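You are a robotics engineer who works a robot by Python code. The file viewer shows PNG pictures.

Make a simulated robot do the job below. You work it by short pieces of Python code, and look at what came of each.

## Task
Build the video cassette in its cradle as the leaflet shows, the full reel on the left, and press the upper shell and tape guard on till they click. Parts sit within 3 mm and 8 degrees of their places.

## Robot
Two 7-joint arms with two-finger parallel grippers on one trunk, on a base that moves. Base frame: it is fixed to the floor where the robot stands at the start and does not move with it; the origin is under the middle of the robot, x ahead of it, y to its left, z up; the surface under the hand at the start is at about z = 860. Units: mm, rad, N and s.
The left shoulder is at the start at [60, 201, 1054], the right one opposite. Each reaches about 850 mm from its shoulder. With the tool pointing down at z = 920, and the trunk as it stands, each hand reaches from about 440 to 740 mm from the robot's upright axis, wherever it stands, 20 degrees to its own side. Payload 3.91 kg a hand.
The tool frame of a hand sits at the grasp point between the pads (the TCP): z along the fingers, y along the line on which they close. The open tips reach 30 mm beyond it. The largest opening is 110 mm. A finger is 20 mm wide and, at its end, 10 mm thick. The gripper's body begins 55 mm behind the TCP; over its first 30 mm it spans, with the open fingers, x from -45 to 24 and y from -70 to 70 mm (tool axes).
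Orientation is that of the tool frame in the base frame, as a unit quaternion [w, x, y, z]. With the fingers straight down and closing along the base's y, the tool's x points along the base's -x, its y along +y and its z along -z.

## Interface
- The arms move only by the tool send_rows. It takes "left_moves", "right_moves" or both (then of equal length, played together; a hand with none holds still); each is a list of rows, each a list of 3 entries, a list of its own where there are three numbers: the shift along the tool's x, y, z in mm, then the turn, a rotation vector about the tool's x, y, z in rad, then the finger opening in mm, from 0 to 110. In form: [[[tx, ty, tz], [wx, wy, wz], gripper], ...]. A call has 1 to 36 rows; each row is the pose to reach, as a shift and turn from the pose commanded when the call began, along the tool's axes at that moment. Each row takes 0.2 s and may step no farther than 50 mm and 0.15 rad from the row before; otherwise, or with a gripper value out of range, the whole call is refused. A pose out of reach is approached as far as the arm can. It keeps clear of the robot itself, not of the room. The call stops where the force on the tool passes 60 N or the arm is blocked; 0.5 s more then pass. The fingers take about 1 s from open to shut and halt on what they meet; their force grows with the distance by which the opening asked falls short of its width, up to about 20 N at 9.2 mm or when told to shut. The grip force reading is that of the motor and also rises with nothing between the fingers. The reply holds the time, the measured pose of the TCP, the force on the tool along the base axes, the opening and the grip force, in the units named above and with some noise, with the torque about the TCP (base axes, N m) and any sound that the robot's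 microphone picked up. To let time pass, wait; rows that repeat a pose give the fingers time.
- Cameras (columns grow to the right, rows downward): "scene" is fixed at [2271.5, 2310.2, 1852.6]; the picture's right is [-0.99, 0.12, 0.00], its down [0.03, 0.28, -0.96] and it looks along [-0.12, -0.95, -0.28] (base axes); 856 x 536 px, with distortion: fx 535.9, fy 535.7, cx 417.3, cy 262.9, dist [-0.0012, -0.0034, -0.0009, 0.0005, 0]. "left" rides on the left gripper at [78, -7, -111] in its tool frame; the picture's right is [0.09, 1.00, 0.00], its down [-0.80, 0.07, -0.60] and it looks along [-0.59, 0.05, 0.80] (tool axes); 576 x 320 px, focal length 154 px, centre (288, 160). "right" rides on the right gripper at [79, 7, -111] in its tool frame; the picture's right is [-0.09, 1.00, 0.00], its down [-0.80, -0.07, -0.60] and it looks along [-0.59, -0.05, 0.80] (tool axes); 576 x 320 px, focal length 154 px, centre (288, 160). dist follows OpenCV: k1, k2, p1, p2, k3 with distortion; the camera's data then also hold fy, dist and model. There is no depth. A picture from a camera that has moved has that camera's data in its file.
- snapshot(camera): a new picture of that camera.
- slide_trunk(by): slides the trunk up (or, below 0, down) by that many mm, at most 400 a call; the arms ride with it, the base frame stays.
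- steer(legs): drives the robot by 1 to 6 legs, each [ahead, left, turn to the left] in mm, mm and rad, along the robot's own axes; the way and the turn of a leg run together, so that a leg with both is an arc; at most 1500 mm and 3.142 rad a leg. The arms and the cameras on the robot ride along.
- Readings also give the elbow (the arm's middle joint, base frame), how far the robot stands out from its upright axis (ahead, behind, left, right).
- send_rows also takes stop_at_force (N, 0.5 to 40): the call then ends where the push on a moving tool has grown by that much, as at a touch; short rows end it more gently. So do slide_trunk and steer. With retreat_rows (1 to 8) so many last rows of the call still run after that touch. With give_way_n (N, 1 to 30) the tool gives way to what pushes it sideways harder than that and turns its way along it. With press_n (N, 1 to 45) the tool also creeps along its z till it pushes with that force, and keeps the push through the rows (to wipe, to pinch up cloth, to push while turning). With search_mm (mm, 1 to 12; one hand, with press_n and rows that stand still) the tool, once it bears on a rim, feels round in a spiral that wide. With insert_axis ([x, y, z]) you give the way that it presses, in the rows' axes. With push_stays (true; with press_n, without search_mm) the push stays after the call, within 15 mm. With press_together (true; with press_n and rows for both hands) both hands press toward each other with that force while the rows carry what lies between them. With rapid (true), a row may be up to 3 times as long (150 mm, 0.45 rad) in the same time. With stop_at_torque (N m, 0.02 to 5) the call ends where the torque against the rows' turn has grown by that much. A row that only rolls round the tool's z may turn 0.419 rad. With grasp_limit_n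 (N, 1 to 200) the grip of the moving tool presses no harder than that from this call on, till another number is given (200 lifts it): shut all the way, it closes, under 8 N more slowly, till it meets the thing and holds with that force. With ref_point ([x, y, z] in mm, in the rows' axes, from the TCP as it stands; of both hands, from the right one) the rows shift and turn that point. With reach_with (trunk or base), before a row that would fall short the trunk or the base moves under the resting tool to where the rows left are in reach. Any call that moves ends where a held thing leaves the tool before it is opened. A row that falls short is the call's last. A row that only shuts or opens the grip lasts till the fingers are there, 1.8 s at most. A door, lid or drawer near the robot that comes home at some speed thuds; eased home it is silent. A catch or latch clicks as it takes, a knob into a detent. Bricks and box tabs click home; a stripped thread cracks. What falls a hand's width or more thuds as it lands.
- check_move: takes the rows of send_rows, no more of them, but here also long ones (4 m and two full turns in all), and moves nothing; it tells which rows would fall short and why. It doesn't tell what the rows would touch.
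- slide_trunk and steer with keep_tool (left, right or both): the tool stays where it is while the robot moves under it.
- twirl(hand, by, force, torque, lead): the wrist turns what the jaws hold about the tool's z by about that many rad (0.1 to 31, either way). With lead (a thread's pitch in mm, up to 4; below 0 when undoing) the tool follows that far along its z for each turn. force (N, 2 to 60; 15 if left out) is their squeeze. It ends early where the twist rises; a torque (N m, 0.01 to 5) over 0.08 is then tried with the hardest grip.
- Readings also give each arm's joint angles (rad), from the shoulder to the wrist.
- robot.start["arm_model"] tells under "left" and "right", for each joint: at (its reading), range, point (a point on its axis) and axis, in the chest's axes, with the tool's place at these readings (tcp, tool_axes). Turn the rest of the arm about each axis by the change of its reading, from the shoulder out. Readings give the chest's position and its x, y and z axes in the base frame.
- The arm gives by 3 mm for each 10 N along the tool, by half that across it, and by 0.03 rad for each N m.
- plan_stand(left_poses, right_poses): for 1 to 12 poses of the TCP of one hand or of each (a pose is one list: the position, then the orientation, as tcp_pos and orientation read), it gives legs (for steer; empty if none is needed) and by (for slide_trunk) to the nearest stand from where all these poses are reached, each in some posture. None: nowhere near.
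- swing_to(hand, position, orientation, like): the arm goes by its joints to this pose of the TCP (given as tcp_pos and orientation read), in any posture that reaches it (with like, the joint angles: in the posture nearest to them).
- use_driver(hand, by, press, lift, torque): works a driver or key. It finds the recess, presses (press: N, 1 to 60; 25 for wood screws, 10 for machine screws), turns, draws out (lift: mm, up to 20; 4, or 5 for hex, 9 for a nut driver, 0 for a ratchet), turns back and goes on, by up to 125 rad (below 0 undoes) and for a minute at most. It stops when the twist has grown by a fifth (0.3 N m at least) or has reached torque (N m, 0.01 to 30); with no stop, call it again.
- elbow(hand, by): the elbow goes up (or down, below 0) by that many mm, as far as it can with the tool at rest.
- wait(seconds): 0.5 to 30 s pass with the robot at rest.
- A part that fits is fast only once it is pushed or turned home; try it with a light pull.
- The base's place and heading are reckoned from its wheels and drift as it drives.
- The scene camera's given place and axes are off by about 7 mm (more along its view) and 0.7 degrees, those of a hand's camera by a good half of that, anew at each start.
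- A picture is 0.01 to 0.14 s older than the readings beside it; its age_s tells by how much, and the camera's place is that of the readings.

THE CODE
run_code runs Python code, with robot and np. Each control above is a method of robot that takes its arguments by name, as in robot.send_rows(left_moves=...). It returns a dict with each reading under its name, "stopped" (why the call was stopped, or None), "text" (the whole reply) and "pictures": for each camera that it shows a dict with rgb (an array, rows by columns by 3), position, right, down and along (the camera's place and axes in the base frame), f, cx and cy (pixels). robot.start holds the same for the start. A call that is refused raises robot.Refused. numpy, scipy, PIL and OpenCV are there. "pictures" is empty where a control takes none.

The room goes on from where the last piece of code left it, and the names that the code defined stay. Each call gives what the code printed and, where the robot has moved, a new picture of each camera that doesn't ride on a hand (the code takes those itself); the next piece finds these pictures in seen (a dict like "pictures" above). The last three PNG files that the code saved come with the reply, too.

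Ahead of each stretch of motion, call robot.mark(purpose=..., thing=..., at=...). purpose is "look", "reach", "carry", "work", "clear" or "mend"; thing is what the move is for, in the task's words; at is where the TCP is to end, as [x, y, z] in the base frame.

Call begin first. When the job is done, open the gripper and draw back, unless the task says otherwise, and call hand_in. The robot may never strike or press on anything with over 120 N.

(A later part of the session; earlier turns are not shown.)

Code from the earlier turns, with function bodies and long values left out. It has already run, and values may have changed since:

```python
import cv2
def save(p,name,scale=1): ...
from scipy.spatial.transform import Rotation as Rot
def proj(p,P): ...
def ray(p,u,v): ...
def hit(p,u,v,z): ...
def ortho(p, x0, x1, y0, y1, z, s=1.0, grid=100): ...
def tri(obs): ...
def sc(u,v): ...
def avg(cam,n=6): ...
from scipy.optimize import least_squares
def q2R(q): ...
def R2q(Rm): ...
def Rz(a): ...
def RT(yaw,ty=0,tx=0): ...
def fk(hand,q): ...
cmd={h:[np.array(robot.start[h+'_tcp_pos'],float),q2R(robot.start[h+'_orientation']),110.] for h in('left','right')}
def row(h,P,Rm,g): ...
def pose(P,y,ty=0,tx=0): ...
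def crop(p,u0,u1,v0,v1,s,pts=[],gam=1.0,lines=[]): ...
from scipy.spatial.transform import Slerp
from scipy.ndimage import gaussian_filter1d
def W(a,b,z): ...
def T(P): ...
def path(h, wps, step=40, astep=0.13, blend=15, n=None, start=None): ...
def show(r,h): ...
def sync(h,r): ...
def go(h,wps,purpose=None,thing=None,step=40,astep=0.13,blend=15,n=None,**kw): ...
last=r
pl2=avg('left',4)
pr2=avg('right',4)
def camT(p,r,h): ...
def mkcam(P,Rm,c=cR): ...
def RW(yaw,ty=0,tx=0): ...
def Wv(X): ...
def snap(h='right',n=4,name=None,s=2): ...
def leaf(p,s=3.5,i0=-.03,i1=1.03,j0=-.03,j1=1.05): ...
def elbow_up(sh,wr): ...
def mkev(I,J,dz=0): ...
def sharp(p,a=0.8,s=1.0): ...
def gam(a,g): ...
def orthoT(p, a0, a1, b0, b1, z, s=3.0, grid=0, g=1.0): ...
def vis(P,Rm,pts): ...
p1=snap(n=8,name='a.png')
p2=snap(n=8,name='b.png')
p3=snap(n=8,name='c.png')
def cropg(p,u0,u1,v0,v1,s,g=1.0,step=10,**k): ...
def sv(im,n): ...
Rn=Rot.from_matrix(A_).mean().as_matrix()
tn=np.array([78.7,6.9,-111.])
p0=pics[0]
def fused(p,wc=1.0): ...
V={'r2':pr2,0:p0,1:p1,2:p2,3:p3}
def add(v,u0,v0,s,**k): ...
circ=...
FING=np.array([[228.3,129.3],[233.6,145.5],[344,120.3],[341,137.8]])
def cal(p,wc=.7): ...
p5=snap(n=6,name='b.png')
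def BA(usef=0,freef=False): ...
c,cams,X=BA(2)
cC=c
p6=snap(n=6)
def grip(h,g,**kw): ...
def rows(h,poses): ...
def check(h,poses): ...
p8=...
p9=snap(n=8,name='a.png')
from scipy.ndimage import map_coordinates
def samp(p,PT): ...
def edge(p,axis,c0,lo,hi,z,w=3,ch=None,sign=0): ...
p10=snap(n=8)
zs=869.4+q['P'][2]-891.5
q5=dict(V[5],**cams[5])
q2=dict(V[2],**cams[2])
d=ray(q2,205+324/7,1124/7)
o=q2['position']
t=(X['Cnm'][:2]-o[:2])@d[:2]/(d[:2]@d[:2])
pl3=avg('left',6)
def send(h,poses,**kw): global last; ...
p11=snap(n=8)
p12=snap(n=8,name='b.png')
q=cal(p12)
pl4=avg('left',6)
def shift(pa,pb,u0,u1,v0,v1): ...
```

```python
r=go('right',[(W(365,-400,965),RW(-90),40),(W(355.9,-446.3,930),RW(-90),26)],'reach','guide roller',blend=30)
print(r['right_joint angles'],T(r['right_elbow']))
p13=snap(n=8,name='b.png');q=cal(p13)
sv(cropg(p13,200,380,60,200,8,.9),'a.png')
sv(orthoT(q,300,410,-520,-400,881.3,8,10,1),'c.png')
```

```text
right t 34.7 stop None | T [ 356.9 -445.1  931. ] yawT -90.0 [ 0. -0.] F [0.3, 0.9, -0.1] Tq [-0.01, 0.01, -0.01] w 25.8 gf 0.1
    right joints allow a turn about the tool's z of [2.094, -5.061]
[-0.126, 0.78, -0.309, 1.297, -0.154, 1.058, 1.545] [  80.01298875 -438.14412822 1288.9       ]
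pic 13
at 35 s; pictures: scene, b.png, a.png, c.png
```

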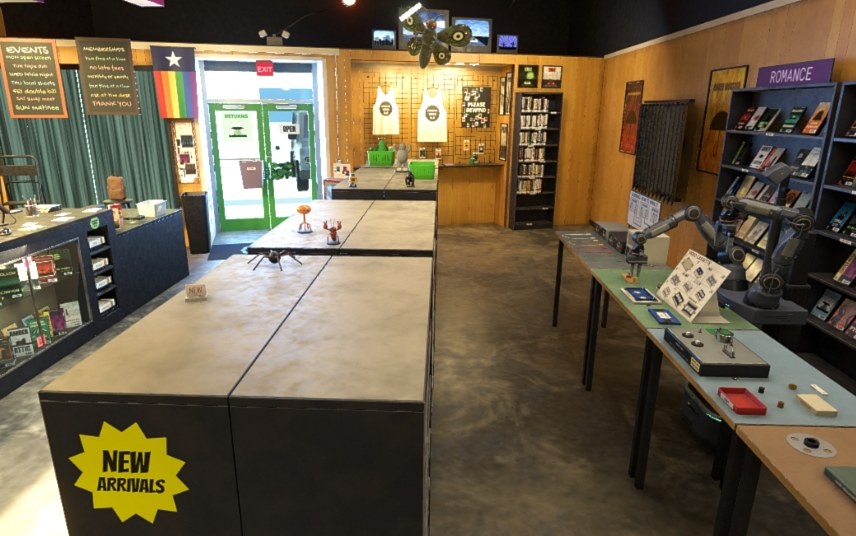

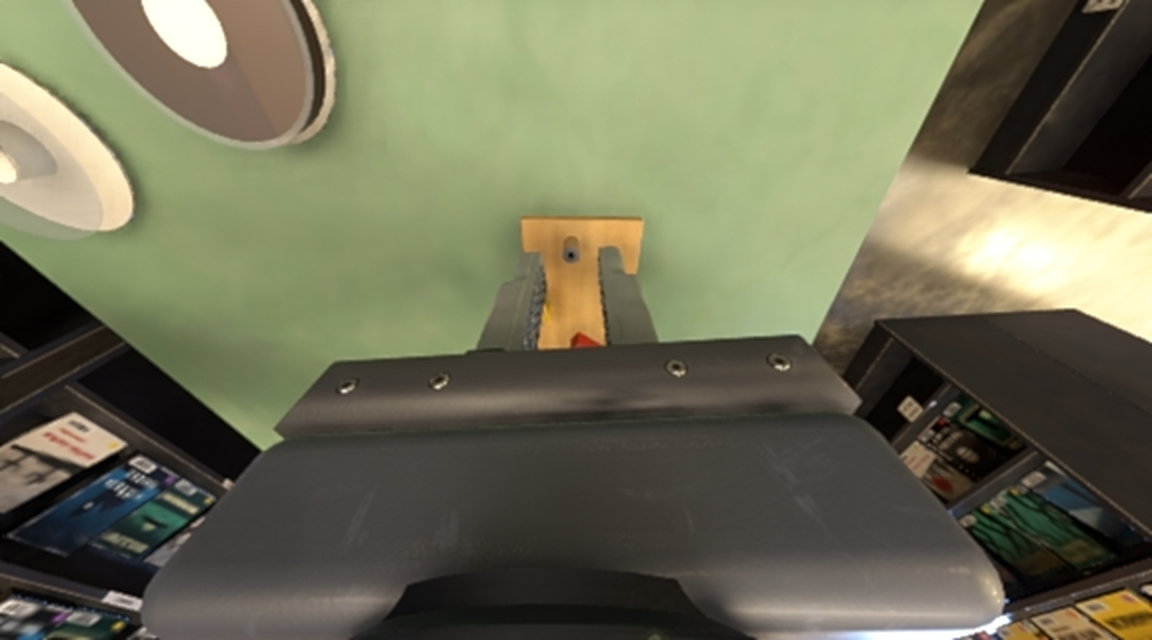

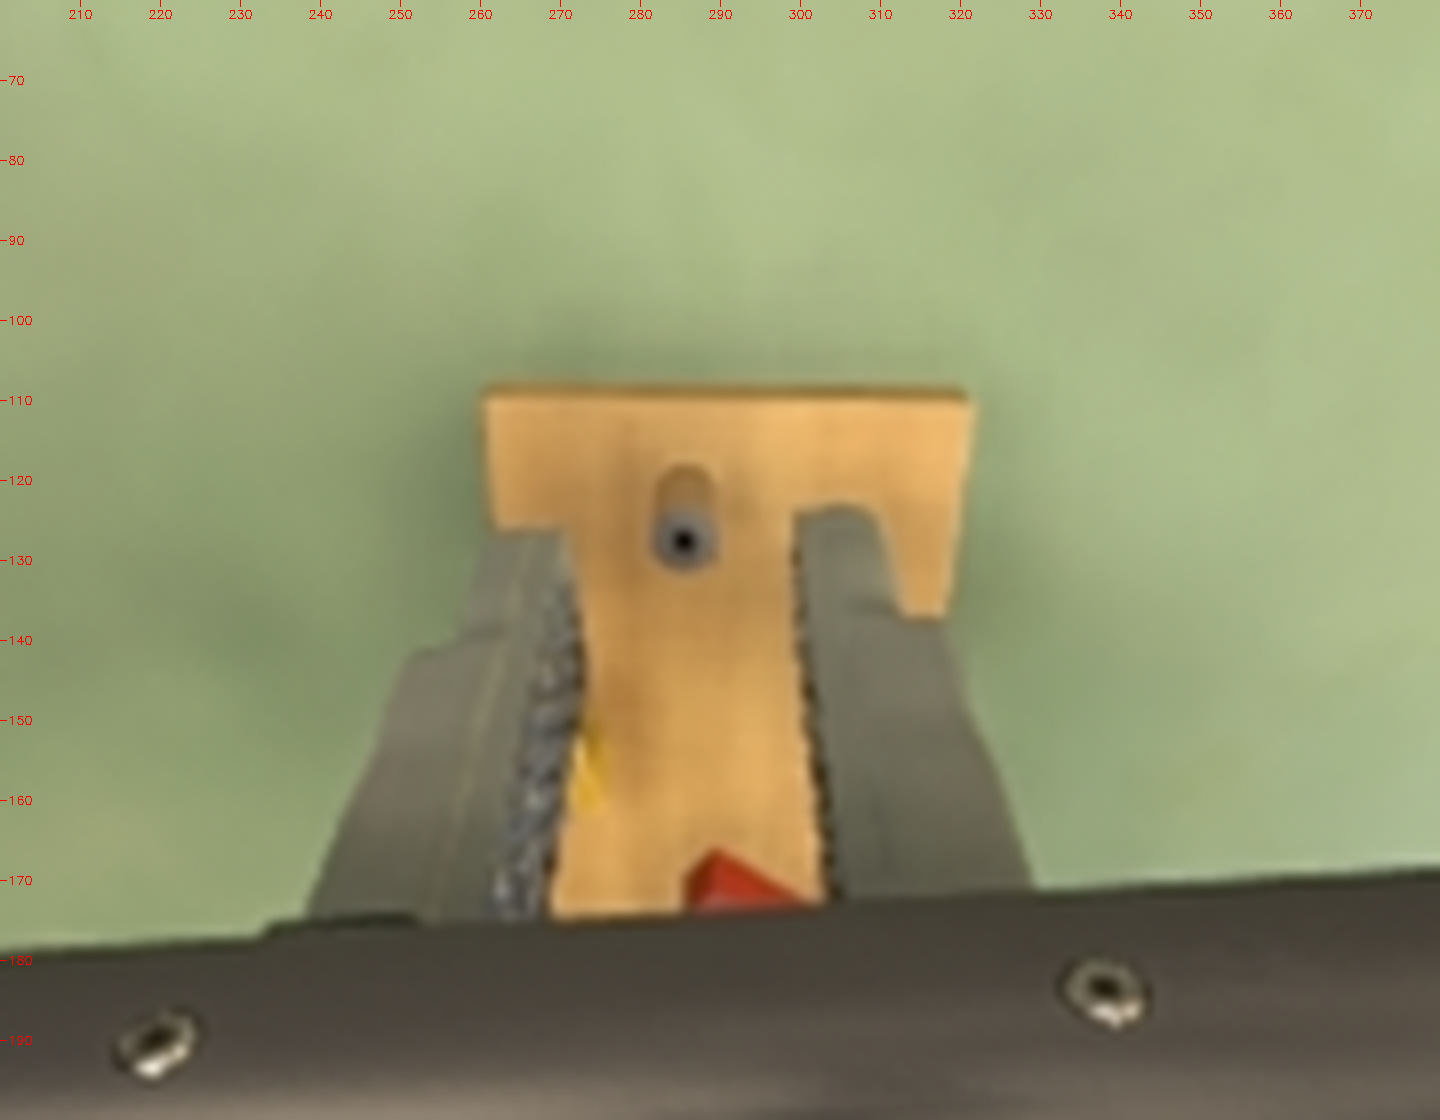

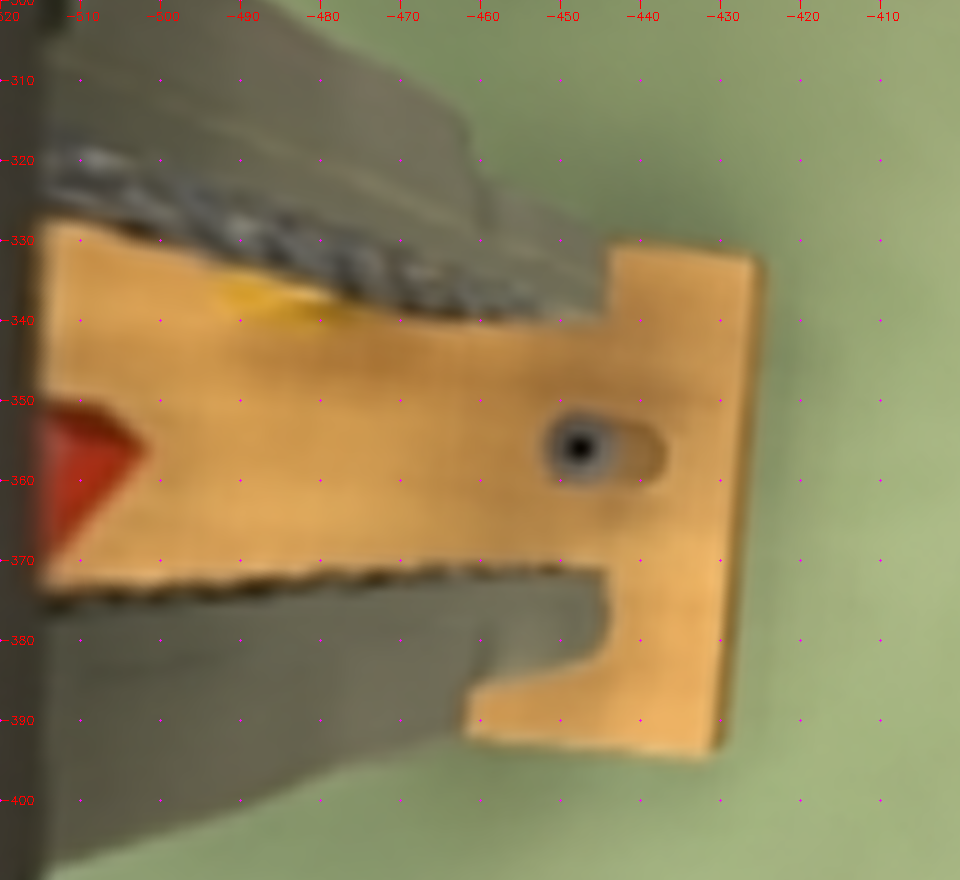

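```python
def gmask(p):
    m=np.ones((320,576),np.uint8)
    cv2.fillPoly(m,[np.int32(np.array([[135,640],[138,590],[272,425],[330,358],[803,331],[866,400],[870,420],[1005,570],[1005,640]])/2)],0)
    c=mkcam(np.zeros(3),np.eye(3),cC);w=p.get('w',110)/2
    for s in(-1,1):
        P=[[x*a,s*(w+y),z] for x in(-1,1) for a,y,z in[(10,0,30),(10,9,30),(11,0,5),(11,15,5),(12,0,-55),(12,17,-55)]]
        cv2.fillConvexPoly(m,cv2.convexHull(np.int32(np.round(proj(c,P)))),0)
    m[[0,-1],:]=0;m[:,[0,-1]]=0
    return cv2.distanceTransform(m,cv2.DIST_L2,3)
def free(p,uv,d=3):
    if 'mask' not in p: p['mask']=gmask(p)
    uv=np.nan_to_num(uv,nan=-5);u=np.clip(uv[...,0],0,575).astype(int);v=np.clip(uv[...,1],0,319).astype(int)
    return p['mask'][v,u]>=d
from scipy.ndimage import spline_filter
def isamp(p,uv):
    if 'spl' not in p: p['spl']=[spline_filter(p['rgb'][...,k].astype(float),mode='nearest') for k in range(3)]
    return np.stack([map_coordinates(s,[uv[...,1]-.5,uv[...,0]-.5],order=3,mode='nearest',prefilter=False) for s in p['spl']],-1)
BLUE=(-1,0,1);ORANGE=(1,-1,0);LUM=(.33,.33,.33)
def epts(p,P,Tn,N,ch,w=2.5,minc=15):
    # P: T-frame points, Tn tangents, N outward normals; channel falls outward
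    P=np.asarray(P,float);uv=proj(p,Wv(P));ok=free(p,uv,w+1);Tn=np.broadcast_to(Tn,P.shape)[ok];N=np.broadcast_to(N,P.shape)[ok];P=P[ok];uv=uv[ok]
    if not len(P): return np.zeros((0,2))
    t=proj(p,Wv(P+.1*Tn))-uv;t/=np.linalg.norm(t,axis=1)[:,None];n=t[:,::-1]*[1,-1];n*=np.sign(np.sum(n*(proj(p,Wv(P+.1*N))-uv),1))[:,None]
    s=np.arange(-w,w+.01,.1)
    pr_=np.mean([isamp(p,uv[:,None]+k*t[:,None]+s[None,:,None]*n[:,None]) for k in(-1,0,1)],0)@np.array(ch,float)
    g=-np.gradient(gaussian_filter1d(pr_,3,axis=1),axis=1);i=g.argmax(1)
    g2=np.clip(g-.4*g.max(1)[:,None],0,None)*(abs(s[None]-s[i][:,None])<1.5);e=(g2*s).sum(1)/np.maximum(g2.sum(1),1e-9)
    ok=(g.max(1)*20>minc)&(abs(e)<w-.6)
    return (uv+e[:,None]*n)[ok]
def hitT(p,uv,z):
    uv=np.atleast_2d(uv);d=p['along']+(uv[:,:1]-p['cx'])/p['f']*p['right']+(uv[:,1:]-p['cy'])/p['f']*p['down']
    return T(p['position']+d*(z-p['position'][2])/d[:,2:])
def circle(p,C,r,ch,w=2.5,minn=30,fixr=False):
    C=np.array(C,float)
    for it in range(2):
        uv=epts(p,C+r*circ,circ[:,[1,0,2]]*[-1,1,0],circ,ch,w)
        if len(uv)<minn: return None
        H=hitT(p,uv,C[2])[:,:2];r0=r
        s=least_squares(lambda x:np.linalg.norm(H-x[:2],axis=1)-(r0 if fixr else x[2]),[C[0],C[1],r],loss='cauchy',f_scale=.3);C[:2]=s.x[:2];r=s.x[2]
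    return C,r,len(uv)
def blob(p,P,ch,w=3,uv=None):
    if uv is None:
        uv=proj(p,Wv(P))
        if not free(p,uv,3): return None
    g=np.stack(np.meshgrid(np.arange(-w,w+.01,.2),np.arange(-w,w+.01,.2)),-1)
    for it in range(3):
        I=isamp(p,uv+g)@np.array(ch,float);m=np.linalg.norm(g,axis=-1)<=w
        hi=I[m].max();lo=np.percentile(I[m],30);wt=np.clip(I-(hi+lo)/2,0,None)*m
        uv=uv+(g*wt[...,None]).sum((0,1))/wt.sum()
    return uv if hi-lo>25 else None
def rect_obs(p,cs,ch,sil=True,w=2.5,n=14):
    out=[];cam=T(p['position']);m=np.mean(cs,0)
    for i in range(4):
        A,B=cs[i],cs[(i+1)%4];t=(B-A)/np.linalg.norm(B-A);N=(A+B)/2-m;N/=np.linalg.norm(N)
        if sil and (cam-A)@N>0: continue
        uv=epts(p,A+np.linspace(.04,.96,n)[:,None]*(B-A),t,N,ch,w)
        if len(uv): out.append((i,uv))
    return out
SQ=np.array([[-1,-1,0],[-1,1,0],[1,1,0],[1,-1,0]],float)
def place(L,e): return np.asarray(L,float)@Rz(e[3]).T+e[:3]
def shell_pts(m):
    # built orientation: -a is the roller side
    hw,hl,ha,hb,hz,pa,pb,pz,la,lb,lz=m
    return np.array([[ha,-hb,hz],[ha,hb,hz],[pa,-pb,pz],[pa,pb,pz],[la,-lb,lz],[la,lb,lz]])
PAR=dict(m=[50.3,91.6,1.8,45,-10,-40.3,80,4.7,41.5,8,2.7],e0=[221.9,-532.5,869.4,184.5],e1=[230,-595.8,869.4,182.5],e2=[411.8,-186.9,883,0],
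  tray=[354.8,-517.6,865.6,-5.1,35,85],plate=[410.3,-186.5,870.5,-.1,75,115],F=[216.6,-341.8,876.5],E=[80.9,-375.2,876.5],r1=[341.7,-576.5,881.3],r2=[355.9,-446.8,881.3],k1=[368.4,-530.3,879],k2=[356.4,-519.8,879])
PAR={k:np.array(v,float) for k,v in PAR.items()}
VIEWS={}
def addview(i,p,seg,sh=None,pts=(),rects=()):
    q=cal(p,0 if seg!=0 else .7);VIEWS[i]=dict(p=p,q=q,seg=seg,sh=sh,pts=pts,rects=rects)
addview('r2',pr2,-1,'e0',('F','E'),('tray','plate'))
addview(0,p0,0,'e0',('F','E'));addview(1,p1,0,'e0',('F','E'),('plate',));addview(2,p2,0,'e0',('F','r2','k1','k2'),('tray',))
addview(3,p3,0,'e0',('r1','k1','k2'),('tray',));addview(5,p5,0,'e1',('r1','k1','k2'),('tray',));addview(6,p6,0,'e1',('r1',),('tray',))
addview(8,p8,0,None,('r1','r2','k1','k2'),('tray','plate'));addview(9,p9,0,None,(),('plate',))
addview(11,p11,1,'e2',(),('plate',));addview(12,p12,1,'e2',(),('plate',));addview(13,p13,1,None,('r2','F'),('tray',))
def measure(v):
    q=v['q'];O=[]
    if v['sh']:
        e=PAR[v['sh']];m=PAR['m'];P=place(shell_pts(m),e)
        for j in range(6):
            if j in v.get('skip',()): continue
            if j<2:
                c=circle(q,P[j],17.3,(1,0,-1));uv=None if c is None else proj(q,Wv(c[0]))
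            else: uv=blob(q,P[j],(1,0,0),3.5)
            if uv is not None: O.append(('sp',j,uv))
        O+=[('sl',i,uv) for i,uv in rect_obs(q,place(SQ*[m[0],m[1],0],e),BLUE)]
    for n in v['pts']:
        if n in 'FE':
            c=circle(q,PAR[n],14,LUM);uv=None if c is None else proj(q,Wv(c[0]))
        else: uv=blob(q,PAR[n],(-1,0,0),4)
        if uv is not None: O.append(('pt',n,uv))
    for n in v['rects']:
        e=PAR[n];O+=[(n,i,uv) for i,uv in rect_obs(q,place(SQ*[e[4],e[5],0],e),ORANGE if n=='tray' else (1,0,0))]
    v['O']=O
def lres(c,cs,i,uv):
    A,B=Wv(cs[i])-c['position'],Wv(cs[(i+1)%4])-c['position'];n=np.cross(A,B);l=np.array([n@c['right'],n@c['down'],n@c['along']*c['f']])
    return ((uv-[288,160])@l[:2]+l[2])/np.hypot(l[0],l[1])
def vres(v,c,Pm):
    r=[]
    for k,i,uv in v['O']:
        if k=='sp': r.append((proj(c,Wv(place(shell_pts(Pm['m']),Pm[v['sh']])[i]))-uv)/(.15 if i<2 else .25))
        elif k=='pt': r.append((proj(c,Wv(Pm[i]))-uv)/.15)
        elif k=='sl': r.append(lres(c,place(SQ*[Pm['m'][0],Pm['m'][1],0],Pm[v['sh']]),i,uv)/.35)
        else: e=Pm[k];r.append(lres(c,place(SQ*[e[4],e[5],0],e),i,uv)/.35)
    return np.concatenate(r)
MNT=np.r_[cC[0]-tn,np.degrees(Rot.from_matrix(Rn.T@cC[1]).as_rotvec()),0]
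def BA2(sf=.01,usef=1.5):
    global cC,MNT
    keys=list(PAR);sz=np.cumsum([0]+[len(PAR[k]) for k in keys]);vs=list(VIEWS.values());nv=len(vs)
    FP=[fused(v['p'],0) for v in vs]
    def un(x):
        c=(tn+x[:3],Rn@Rot.from_rotvec(np.radians(x[3:6])).as_matrix());d=x[7:7+6*nv].reshape(-1,6);y=x[7+6*nv:]
        return c,d,{k:y[sz[i]:sz[i+1]] for i,k in enumerate(keys)}
    def vp(i,d): return FP[i][0]+d[i,:3],Rot.from_rotvec(np.radians(d[i,3:])).as_matrix()@FP[i][1]
    def f(x):
        c,d,Pm=un(x);r=[vres(v,dict(mkcam(*vp(i,d),c),f=154.5+x[6]),Pm) for i,v in enumerate(vs)]
        r+=[x[:3]/6,x[3:6]/.4,[x[6]/sf],(d/[.5,.5,.5,.08,.08,.08]).ravel()]
        r.append([(Pm[a][2]-Pm[b][2])/.1 for a,b in(('e0','e1'),('F','E'),('r1','r2'),('k1','k2'))])
        r.append((proj(dict(mkcam(np.zeros(3),np.eye(3),c),f=154.5+x[6]),[[9.3,-55,30],[-9.3,-55,30],[9.3,55,30],[-9.3,55,30]])-FING).ravel()*usef)
        return np.concatenate(r)
    s=least_squares(f,np.r_[MNT,np.ravel([v.get('d',np.zeros(6)) for v in vs]),np.concatenate([PAR[k] for k in keys])],loss='soft_l1',f_scale=1.5,max_nfev=25,ftol=1e-5)
    c,d,Pm=un(s.x);PAR.update({k:v.copy() for k,v in Pm.items()});cC=c;MNT=s.x[:7]
    sig=np.sqrt(np.diag(np.linalg.pinv(s.jac.T@s.jac)));print('mount',MNT.round(2),sig[:7].round(2),'cost',s.cost,len(s.fun))
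    for i,v in enumerate(vs):
        P,Rm=vp(i,d);v['d']=d[i];v['q'].update(mkcam(P,Rm,c),P=P,Rf=Rm,f=154.5+MNT[6])
def report():
    for k,v in VIEWS.items():
        r=vres(v,v['q'],PAR);print(k,len(r),'rms %.2f med %.2f'%(r.std(),np.median(abs(r))),'d',v['d'].round(2),'P-cmd',(T(v['q']['P'])-T(v['p']['cmd'][0])).round(1),np.degrees(Rot.from_matrix(v['q']['Rf']@v['p']['cmd'][1].T).as_rotvec()).round(2))
    for k in PAR: print(k,PAR[k].round(2))
np.set_printoptions(suppress=True,linewidth=200)
import time;t0=time.time()
for it in range(2):
    for v in VIEWS.values(): measure(v)
    BA2()
report();print(time.time()-t0)
```

```text
mount [-8.    1.42  2.08 -0.26  0.17 -0.52  0.  ] [0.34 0.34 0.7  0.06 0.07 0.07 0.01] cost 324.12364265116116 691
mount [-8.    1.43  2.06 -0.26  0.16 -0.52  0.  ] [0.34 0.34 0.7  0.06 0.07 0.07 0.01] cost 334.2928375605829 681
r2 64 rms 1.12 med 0.41 d [ 0.31  0.26 -0.01 -0.01 -0.   -0.01] P-cmd [ 0.8 -0.1 -0.4] [-0.01 -0.03 -0.03]
0 33 rms 0.60 med 0.37 d [ 0.47  0.41 -0.61  0.05 -0.07 -0.03] P-cmd [-0.1  0.3  0.4] [ 0.16  0.03 -0.01]
1 48 rms 0.31 med 0.15 d [-0.24  0.24 -0.02  0.05 -0.01  0.04] P-cmd [ 1.1 -1.4  1.4] [0.05 0.08 0.24]
2 62 rms 3.28 med 0.37 d [ 0.03 -0.24  0.22 -0.05 -0.04 -0.  ] P-cmd [0.5 0.2 0.7] [-0.04 -0.22  0.06]
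3 74 rms 6.35 med 0.50 d [-0.33  0.08 -0.44  0.11  0.01  0.03] P-cmd [ 0.2 -0.3 -1. ] [-0.03 -0.06  0.1 ]
5 56 rms 1.07 med 0.36 d [-0.13 -0.96  0.55 -0.03  0.02 -0.06] P-cmd [ 0.6 -0.7  0.1] [-0.15  0.07 -0.1 ]
6 38 rms 0.44 med 0.13 d [ 0.04  0.1   0.42 -0.02  0.03  0.04] P-cmd [-0.4 -1.1  0.1] [ 0.09  0.13 -0.12]
8 57 rms 0.49 med 0.28 d [-0.   -0.16 -0.23  0.14 -0.03  0.  ] P-cmd [0.3 1.4 0.5] [ 0.02 -0.13  0.27]
9 11 rms 0.32 med 0.18 d [ 0.09 -0.02 -0.55 -0.01 -0.   -0.01] P-cmd [0.6 0.6 0.6] [-0.25 -0.02  0.34]
11 43 rms 1.00 med 0.52 d [ 0.04  0.64 -0.07 -0.03  0.    0.03] P-cmd [0.9 0.5 1.6] [-0.22 -0.01  0.09]
12 97 rms 0.77 med 0.36 d [-0.43 -0.52  0.15 -0.    0.02 -0.01] P-cmd [-0.5  0.4  1.4] [ 0.03 -0.01 -0.05]
13 7 rms 0.20 med 0.12 d [ 0.17 -0.07  0.57  0.02  0.01 -0.01] P-cmd [1.2 1.5 0.9] [ 0.02  0.03 -0.  ]
m [ 50.41  92.33   1.77  45.11 -10.04 -40.5   80.3    4.44  40.71   8.     2.82]
e0 [ 222.45 -532.58  870.56  184.55]
e1 [ 229.99 -596.37  870.5   182.39]
e2 [ 411.8  -187.2   884.71   -0.09]
tray [ 355.81 -517.6   865.43   -5.21   35.25   85.36]
plate [ 410.07 -187.15  871.59   -0.13   75.05  116.26]
F [ 217.2  -341.77  877.61]
E [  81.47 -375.16  877.6 ]
r1 [ 342.19 -577.03  881.54]
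r2 [ 356.3  -447.35  881.48]
k1 [ 368.87 -530.77  879.33]
k2 [ 356.72 -520.29  879.32]
10.087199687957764
at 35 s; pictures: none, as the robot has not moved
```

```python
def prune():
    for k,v in VIEWS.items():
        O=[]
        for o in v['O']:
            r=vres(dict(v,O=[o]),v['q'],PAR)
            if o[0] in('sp','pt'):
                if abs(r).max()>4: print('drop',k,o[:2],r.round(1));continue
                O.append(o)
            elif (abs(r)<3).any(): O.append((o[0],o[1],o[2][abs(r)<3]))
        v['O']=O
prune();BA2();report()
off=T(VIEWS[13]['q']['P'])-T(cmd['right'][0])
tg=np.r_[PAR['r2'][:2],PAR['r2'][2]+23.5]-off
r=go('right',[(W(*tg),RW(-90),22)],'reach','guide roller',step=12)
p14=snap(n=8)
sv(cropg(p14,245,335,100,180,10,.9),'a.png')
```

```text
drop r2 ('sp', 3) [ 5.5 -4.8]
drop 2 ('pt', 'r2') [-21.6  13.6]
drop 3 ('pt', 'k1') [-12.5  34.1]
drop 3 ('pt', 'k2') [-30.7  26.4]
drop 11 ('sp', 4) [4.4 2. ]
mount [-8.09  1.58  2.04 -0.23  0.11 -0.5   0.  ] [0.33 0.33 0.7  0.06 0.07 0.07 0.01] cost 97.8219096161872 668
r2 62 rms 0.65 med 0.38 d [ 0.22  0.16  0.15 -0.01 -0.02  0.01] P-cmd [ 0.8 -0.2 -0.3] [-0.   -0.05 -0.01]
0 33 rms 0.61 med 0.35 d [ 0.48  0.34 -0.58  0.04 -0.07 -0.03] P-cmd [-0.1  0.3  0.4] [ 0.15  0.04 -0.01]
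1 48 rms 0.30 med 0.14 d [-0.26  0.11 -0.04  0.03  0.    0.04] P-cmd [ 1.1 -1.5  1.4] [0.03 0.09 0.24]
2 60 rms 0.53 med 0.29 d [-0.07 -0.35  0.01 -0.06 -0.    0.01] P-cmd [0.4 0.1 0.5] [-0.05 -0.18  0.07]
3 70 rms 0.50 med 0.29 d [-0.47  0.03 -0.6   0.07  0.03  0.  ] P-cmd [ 0.1 -0.4 -1.2] [-0.07 -0.05  0.08]
5 53 rms 0.61 med 0.24 d [ 0.08 -0.82  0.59 -0.01 -0.   -0.07] P-cmd [ 0.8 -0.6  0.2] [-0.14  0.05 -0.11]
6 38 rms 0.40 med 0.16 d [ 0.2   0.35  0.44 -0.02  0.01  0.08] P-cmd [-0.2 -0.9  0.2] [ 0.1   0.11 -0.08]
8 57 rms 0.36 med 0.19 d [-0.03  0.05  0.12  0.04 -0.01 -0.06] P-cmd [0.2 1.6 0.9] [-0.08 -0.11  0.21]
9 11 rms 0.32 med 0.16 d [ 0.15 -0.03 -0.55 -0.01 -0.01 -0.01] P-cmd [0.7 0.6 0.6] [-0.25 -0.02  0.33]
11 41 rms 0.70 med 0.49 d [ 0.08  0.65 -0.09 -0.02  0.    0.03] P-cmd [1.  0.6 1.6] [-0.22 -0.01  0.09]
12 97 rms 0.77 med 0.35 d [-0.35 -0.56  0.19 -0.    0.02 -0.01] P-cmd [-0.4  0.4  1.4] [ 0.03 -0.01 -0.05]
13 7 rms 0.14 med 0.12 d [-0.05 -0.11  0.2   0.01  0.01  0.02] P-cmd [1.  1.4 0.6] [0.01 0.03 0.03]
m [ 50.42  92.3    1.76  45.1  -10.05 -40.5   80.26   4.39  40.71   8.02   2.95]
e0 [ 222.28 -532.76  870.51  184.51]
e1 [ 230.08 -596.12  870.49  182.4 ]
e2 [ 411.91 -187.18  884.77   -0.13]
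tray [ 355.51 -517.96  866.05   -5.27   35.05   85.23]
plate [ 410.15 -187.35  871.6    -0.17   75.05  116.06]
F [ 217.15 -341.9   877.49]
E [  81.44 -375.22  877.48]
r1 [ 341.69 -577.1   882.22]
r2 [ 356.17 -446.86  882.22]
k1 [ 368.57 -530.84  879.95]
k2 [ 356.47 -520.39  879.93]
right t 35.7 stop None | T [ 356.9 -448.3  906.1] yawT -90.0 [0.2 0. ] F [0.5, -0.1, -0.2] Tq [0.01, -0.01, 0.01] w 23.2 gf 0.1
    right joints allow a turn about the tool's z of [2.094, -5.061]
pic 14
at 36 s; pictures: scene, a.png
```

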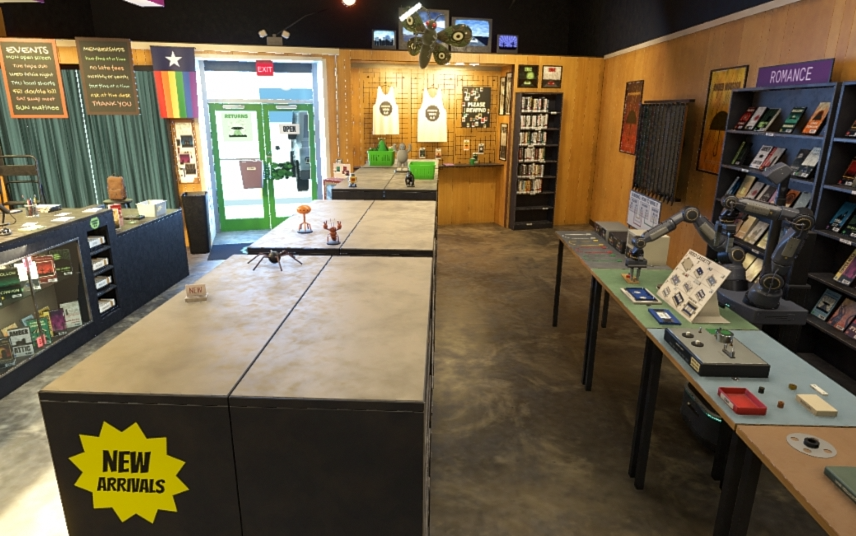

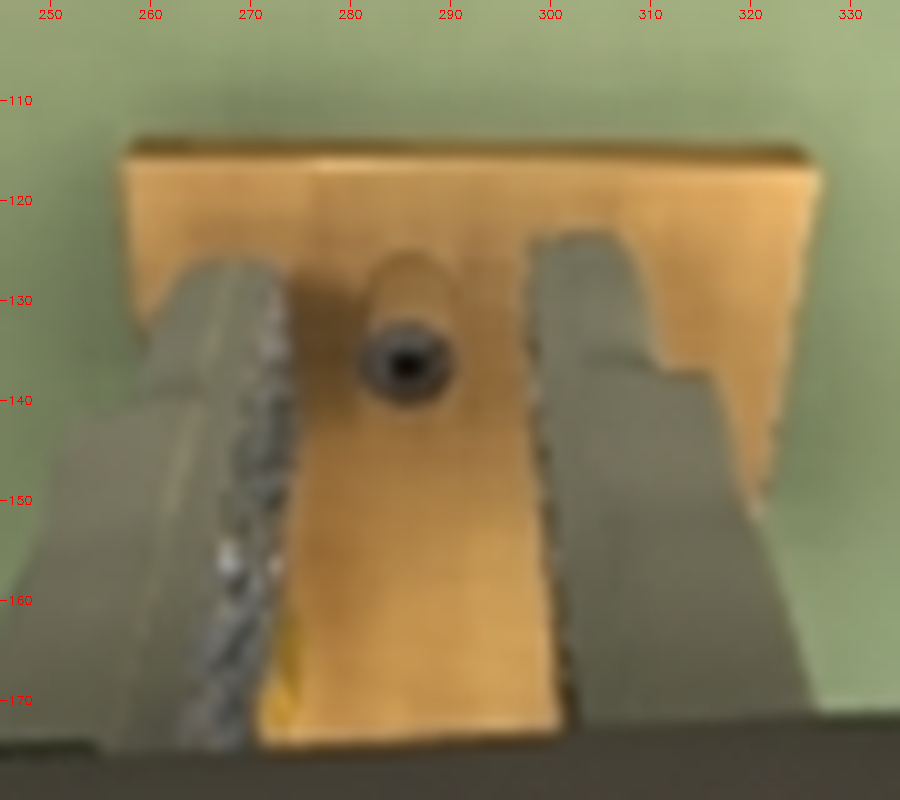

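```python
def pnp(i,p,sh=None,pts=(),rects=(),skip=(),keep=True,verbose=True):
    v=dict(p=p,q=cal(p,0),seg=1,sh=sh,pts=pts,rects=rects,skip=skip);FP=fused(p,0)
    vp=lambda d:(FP[0]+d[:3],Rot.from_rotvec(np.radians(d[3:])).as_matrix()@FP[1])
    for it in range(2):
        measure(v)
        s=least_squares(lambda d:np.r_[vres(v,mkcam(*vp(d),cC),PAR),d/[.5,.5,.5,.08,.08,.08]],np.zeros(6),loss='soft_l1',f_scale=1.5)
        P,Rm=vp(s.x);v['d']=s.x;v['q'].update(mkcam(P,Rm,cC),P=P,Rf=Rm)
    r=vres(v,v['q'],PAR)
    if verbose: print('pnp',i,[(o[0],o[1]) for o in v['O']],'rms %.2f'%r.std(),'d',s.x.round(2),'\n  P',T(P).round(2),'P-cmd',(T(P)-T(p['cmd'][0])).round(2),np.degrees(Rot.from_matrix(Rm@p['cmd'][1].T).as_rotvec()).round(2))
    if keep: VIEWS[i]=v
    return v['q']
q14=pnp(14,p14,None,('r2',),('tray',))
print('roller in tool',q14['Rf'].T@(Wv(PAR['r2'])-q14['P']))
r=grip('right',0,grasp_limit_n=14)
p15=snap(n=8)
q15=pnp(15,p15,None,(),('tray',))
uv=blob(q15,None,(-1,0,0),3,np.array([285.7,136.5]));h_=hitT(q15,uv,PAR['r2'][2])[0];inh=q15['Rf'].T@(Wv(h_)-q15['P']);print(uv,h_,inh)
sv(cropg(p15,245,335,100,180,10,.7),'a.png')
SP=place(shell_pts(PAR['m']),PAR['e2']);print(SP)
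```

```text
pnp 14 [('pt', 'r2'), ('tray', 0), ('tray', 2)] rms 0.49 d [-0.36  0.72  0.04  0.   -0.    0.  ] 
  P [ 356.12 -447.21  905.6 ] P-cmd [0.96 1.04 0.43] [0.03 0.15 0.03]
roller in tool [ 0.3534932   0.11677957 23.37636341]
right t 36.9 stop None | T [ 355.8 -447.9  906.2] yawT -90.0 [ 0. -0.] F [-0.8, -0.4, 0.6] Tq [0.01, -0.01, -0.01] w 8.3 gf 14.1
    left_mean force [-0.14, -0.22, -0.03]
    right_mean force [-0.03, 0.01, -0.06]
    right joints allow a turn about the tool's z of [2.094, -5.061]
pic 15
pnp 15 [('tray', 0), ('tray', 2)] rms 0.12 d [-0.39  0.09  0.01  0.    0.01 -0.  ] 
  P [ 355.82 -447.58  906.31] P-cmd [0.66 0.67 1.14] [-0.01 -0.03  0.01]
[285.62204832 137.07516222] [ 355.73048694 -448.10718688  882.22037422] [-0.52076555 -0.09590893 24.08880418]
[[ 413.56432599 -232.28515853  874.72062191]
 [ 413.7624067  -142.08759124  874.72062191]
 [ 371.23263973 -267.35674142  889.15743363]
 [ 371.58516772 -106.83042034  889.15743363]
 [ 452.60274854 -195.2900443   887.72205539]
 [ 452.63796532 -179.2538105   887.72205539]]
at 37 s; pictures: scene, a.png
```

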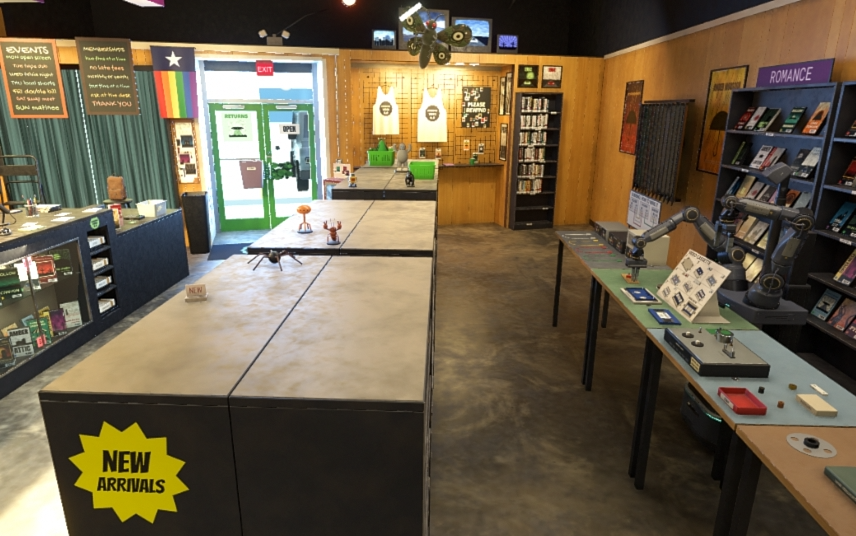

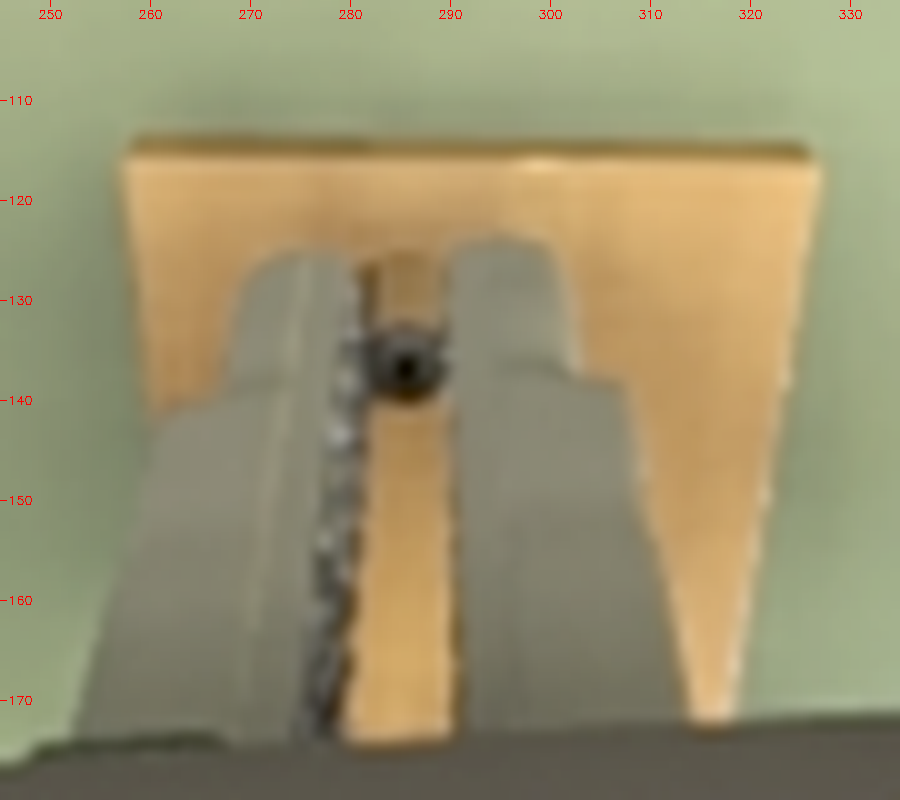

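```python
inh=np.array([0.0,0.0,23.7]);off=np.array([.8,.9,.9])
pin=SP[2];tg=pin+[0,0,inh[2]+16+13]-off
c0=T(cmd['right'][0])
r=go('right',[(W(c0[0],c0[1],940),None,0),(W(tg[0],tg[1]-30,955),None,0),(W(*tg),None,0)],'carry','guide roller',blend=12,step=35)
p16=snap(n=8)
q16=pnp(16,p16,'e2',(),('plate',),skip=(2,))
sv(cropg(p16,245,335,100,180,10,.7),'a.png')
sv(cropg(q16,200,420,0,190,6,.8,pts=list(Wv(SP))),'b.png')
print(proj(q16,Wv(pin)),blob(q16,None,(-1,0,0),3,np.array([285.7,136.5])))
```

```text
right t 39.7 stop None | T [ 370.1 -267.6  942. ] yawT -90.0 [ 0. -0.] F [0.0, -0.8, 0.4] Tq [-0.01, -0.03, -0.02] w 8.3 gf 14.1
    right joints allow a turn about the tool's z of [1.571, -5.236]
pic 16
pnp 16 [('sp', 0), ('sp', 4), ('sp', 5), ('sl', 0), ('sl', 2), ('sl', 3), ('plate', 0), ('plate', 2), ('plate', 3)] rms 0.83 d [ 0.27 -0.68  0.07 -0.03  0.01 -0.05] 
  P [ 370.29 -267.67  942.61] P-cmd [-0.15  0.58  1.65] [-0.02 -0.01 -0.06]
[286.90006113 123.72635557] [285.27209001 137.9009241 ]
at 40 s; pictures: scene, a.png, b.png
```

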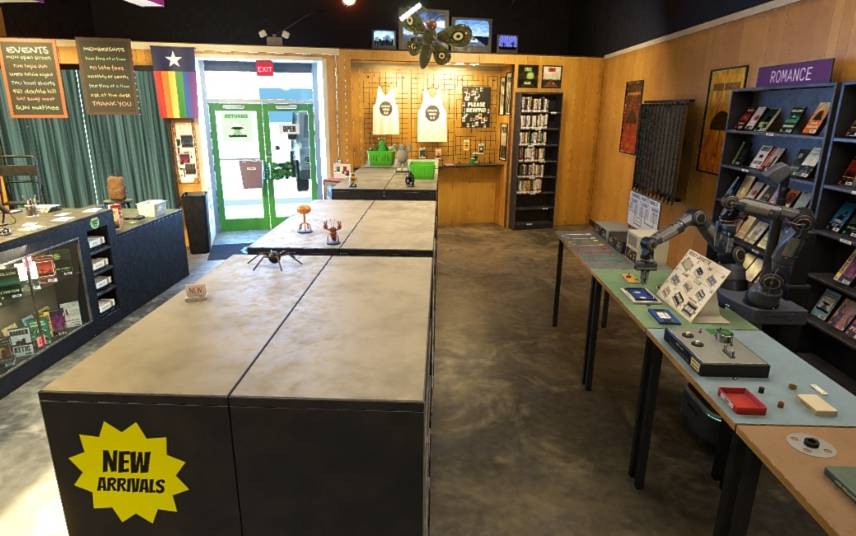

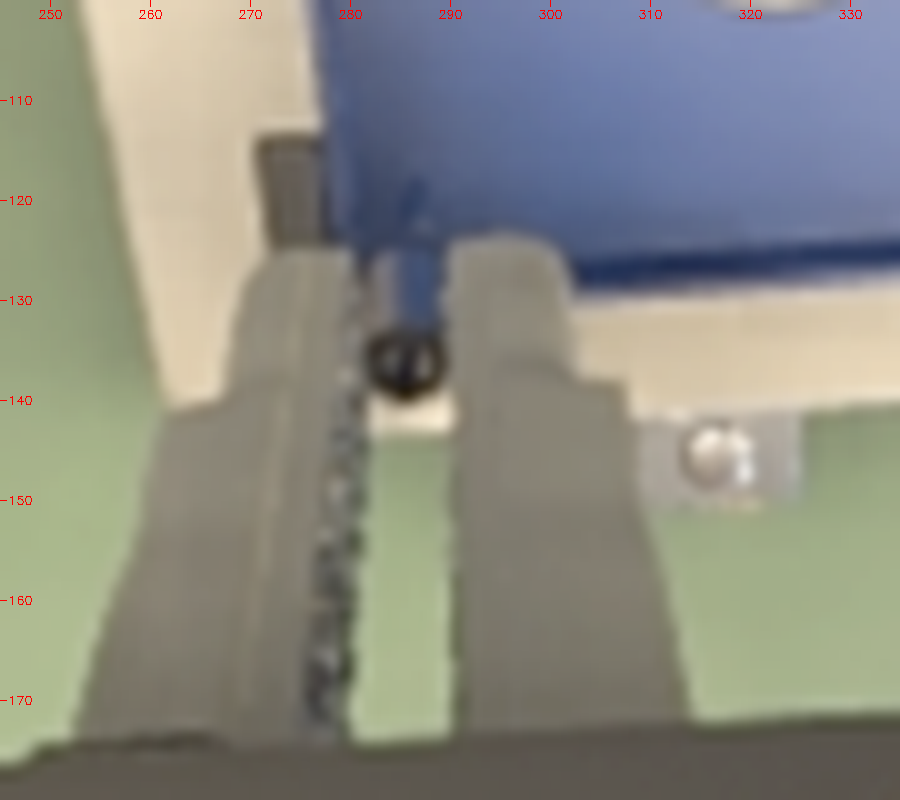

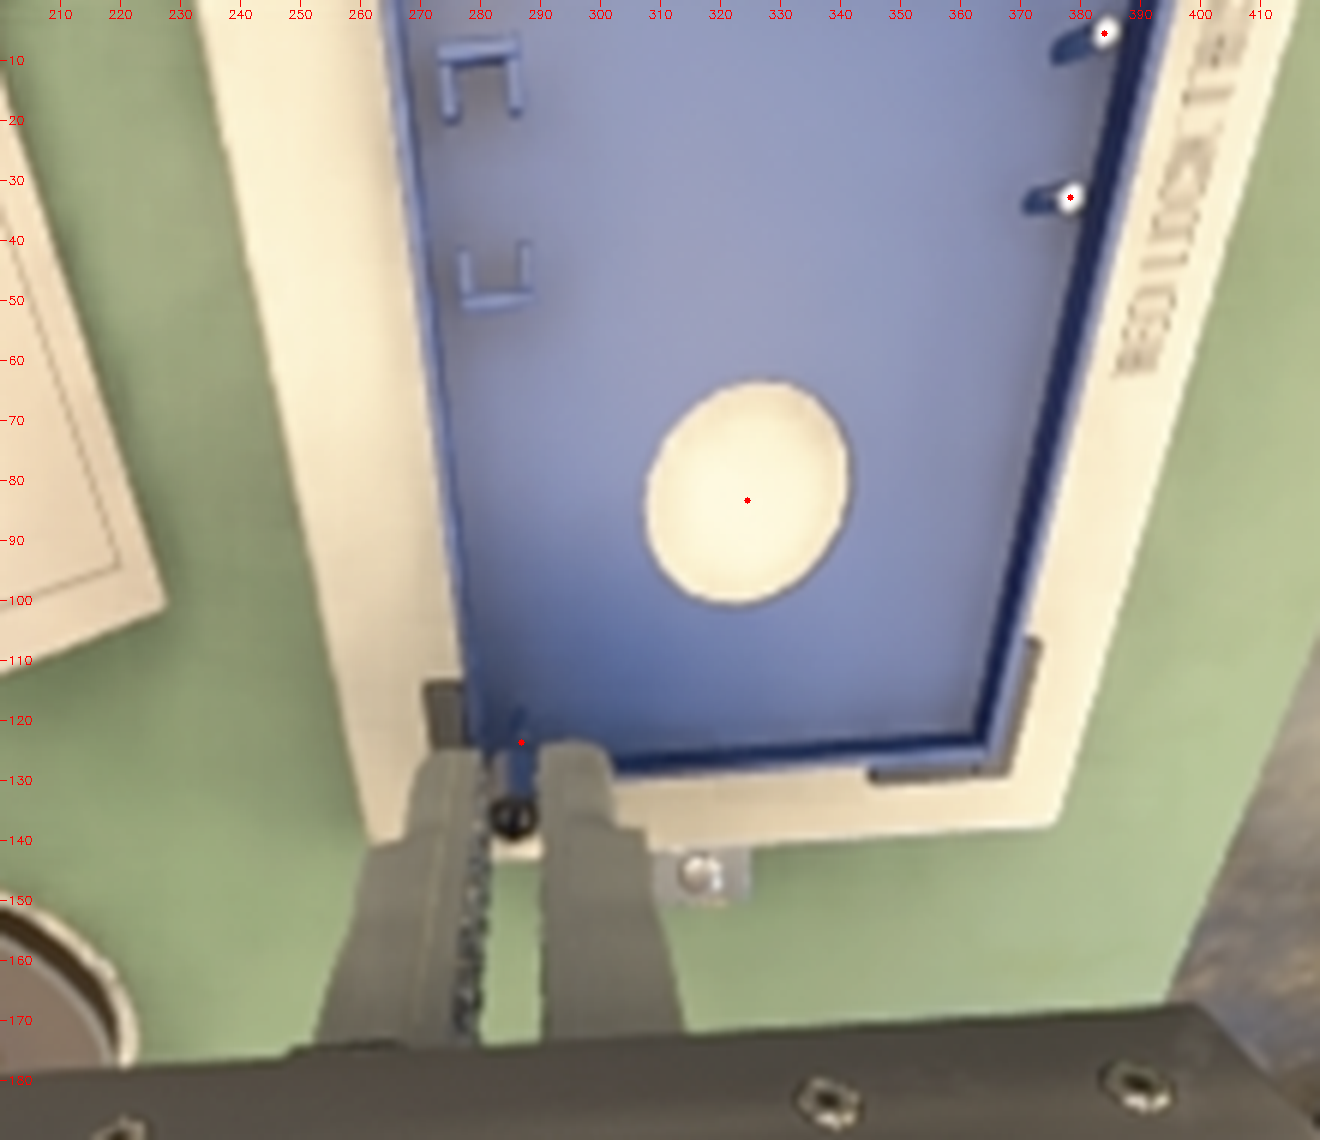

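```python
def aim(q,target,inh,Rm=None):
    # commanded TCP position that puts the held point inh on target (table frame)
    Rm=cmd['right'][1] if Rm is None else Rm
    Rt=q['Rf']@cmd['right'][1].T@Rm
    return Wv(np.array(target,float))-Rt@inh-(q['P']-cmd['right'][0])
bot=inh+[0,0,16]
r=go('right',[(aim(q16,pin+[0,0,2.2],bot),None,0)],'carry','guide roller',step=5)
p17=snap(n=8)
q17=pnp(17,p17,'e2',(),('plate',),skip=(2,))
print('err',T(q17['P']+q17['Rf']@bot)-pin)
sv(cropg(p17,245,335,100,180,10,.6),'a.png')
```

```text
right t 40.8 stop None | T [ 371.9 -266.6  930.4] yawT -90.0 [0.2 0. ] F [0.5, -0.7, 0.9] Tq [0.02, 0.0, 0.05] w 8.3 gf 14.1
    right joints allow a turn about the tool's z of [1.571, -5.236]
pic 17
pnp 17 [('sp', 0), ('sp', 4), ('sl', 0), ('sl', 2), ('sl', 3), ('plate', 0), ('plate', 2), ('plate', 3)] rms 0.88 d [-0.81 -0.88  0.79 -0.01  0.01 -0.04] 
  P [ 371.53 -267.5   930.67] P-cmd [0.16 0.42 1.26] [-0.03  0.1   0.  ]
err [ 0.2340246  -0.18171678  1.80934783]
at 41 s; pictures: scene, a.png
```

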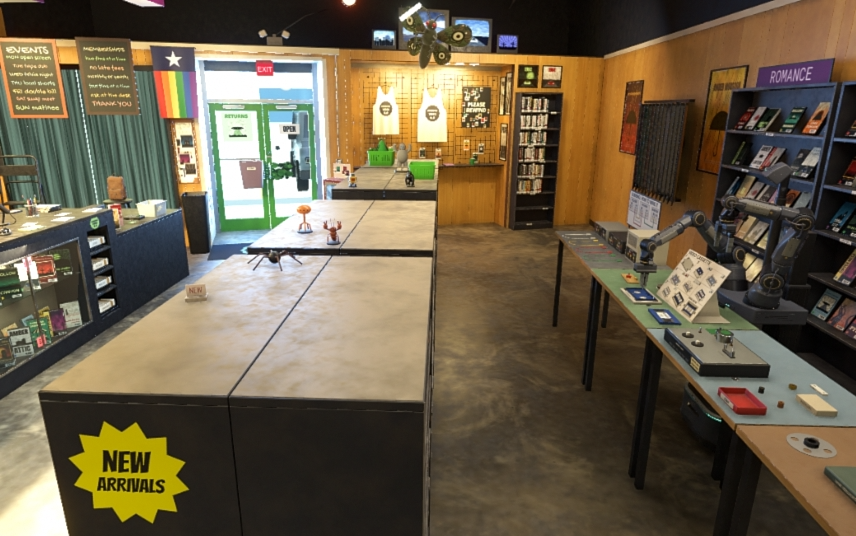

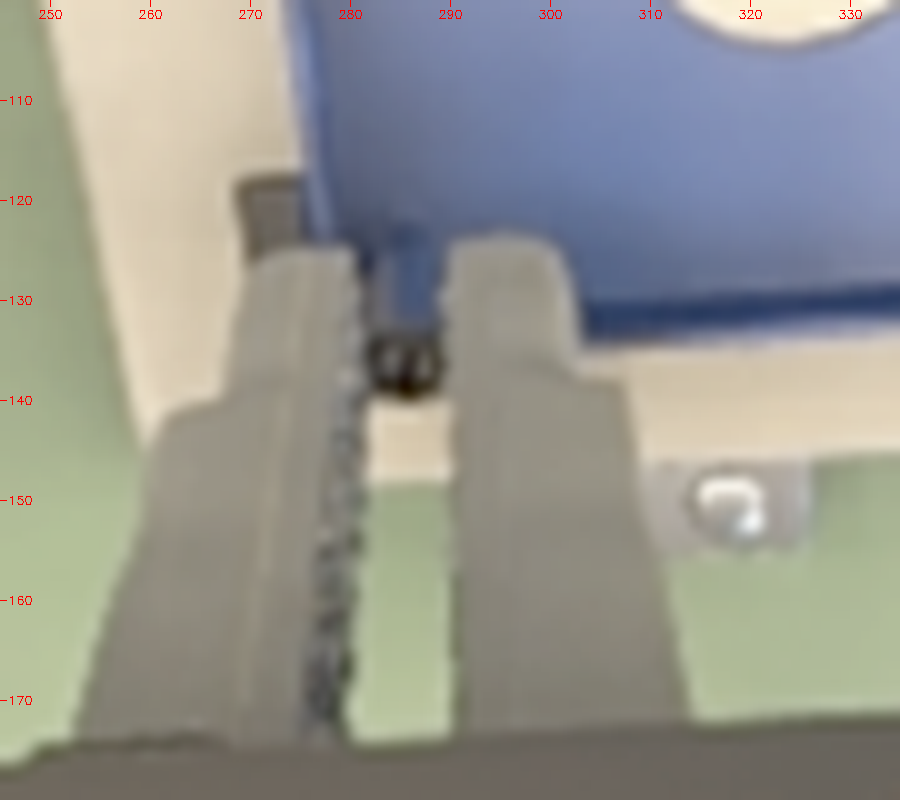

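```python
def lin(h,Pend,fr,Rm=None):
    P0,R_,g=cmd[h];Rm=R_ if Rm is None else Rm
    return [(np.r_[Pend[:2],P0[2]+(Pend[2]-P0[2])*f],Rm,g) for f in fr]
Pe=aim(q17,[pin[0],pin[1],875.9],bot)
robot.mark(purpose='carry',thing='guide roller',at=Pe.tolist())
r=send('right',lin('right',Pe,[.08,.17,.27,.38,.52,.7,.88,1]),stop_at_force=3)
p18=snap(n=8)
q18=pnp(18,p18,'e2',(),('plate',),skip=(2,))
print('err',T(q18['P']+q18['Rf']@bot)-pin)
sv(cropg(p18,245,335,100,180,10,.6),'a.png')
```

```text
right t 43.2 stop stopped in row 8 (right hand): the force on the tool changed by as much as was asked; the commanded pose now lies on the row's line, as far along as the tool got | T [ 372.7 -267.4  916.9] yawT -90.0 [0.2 0. ] F [0.0, -0.6, -0.3] Tq [-0.02, -0.01, -0.01] w 8.3 gf 14.5
    right joints allow a turn about the tool's z of [1.745, -5.236]
    stopped in row 8 (right hand) the force on the tool changed by as much as was asked; the commanded pose now lies on the row's line, as far along as the tool got
pic 18
pnp 18 [('sp', 0), ('sp', 4), ('sl', 0), ('sl', 2), ('sl', 3), ('plate', 0), ('plate', 2), ('plate', 3)] rms 0.89 d [-0.76  0.54  0.63  0.01  0.05 -0.03] 
  P [ 371.36 -266.98  917.05] P-cmd [0.23 0.77 0.15] [0.01 0.17 0.03]
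err [  0.01659763   0.36838658 -11.8122545 ]
at 43 s; pictures: scene, a.png
```

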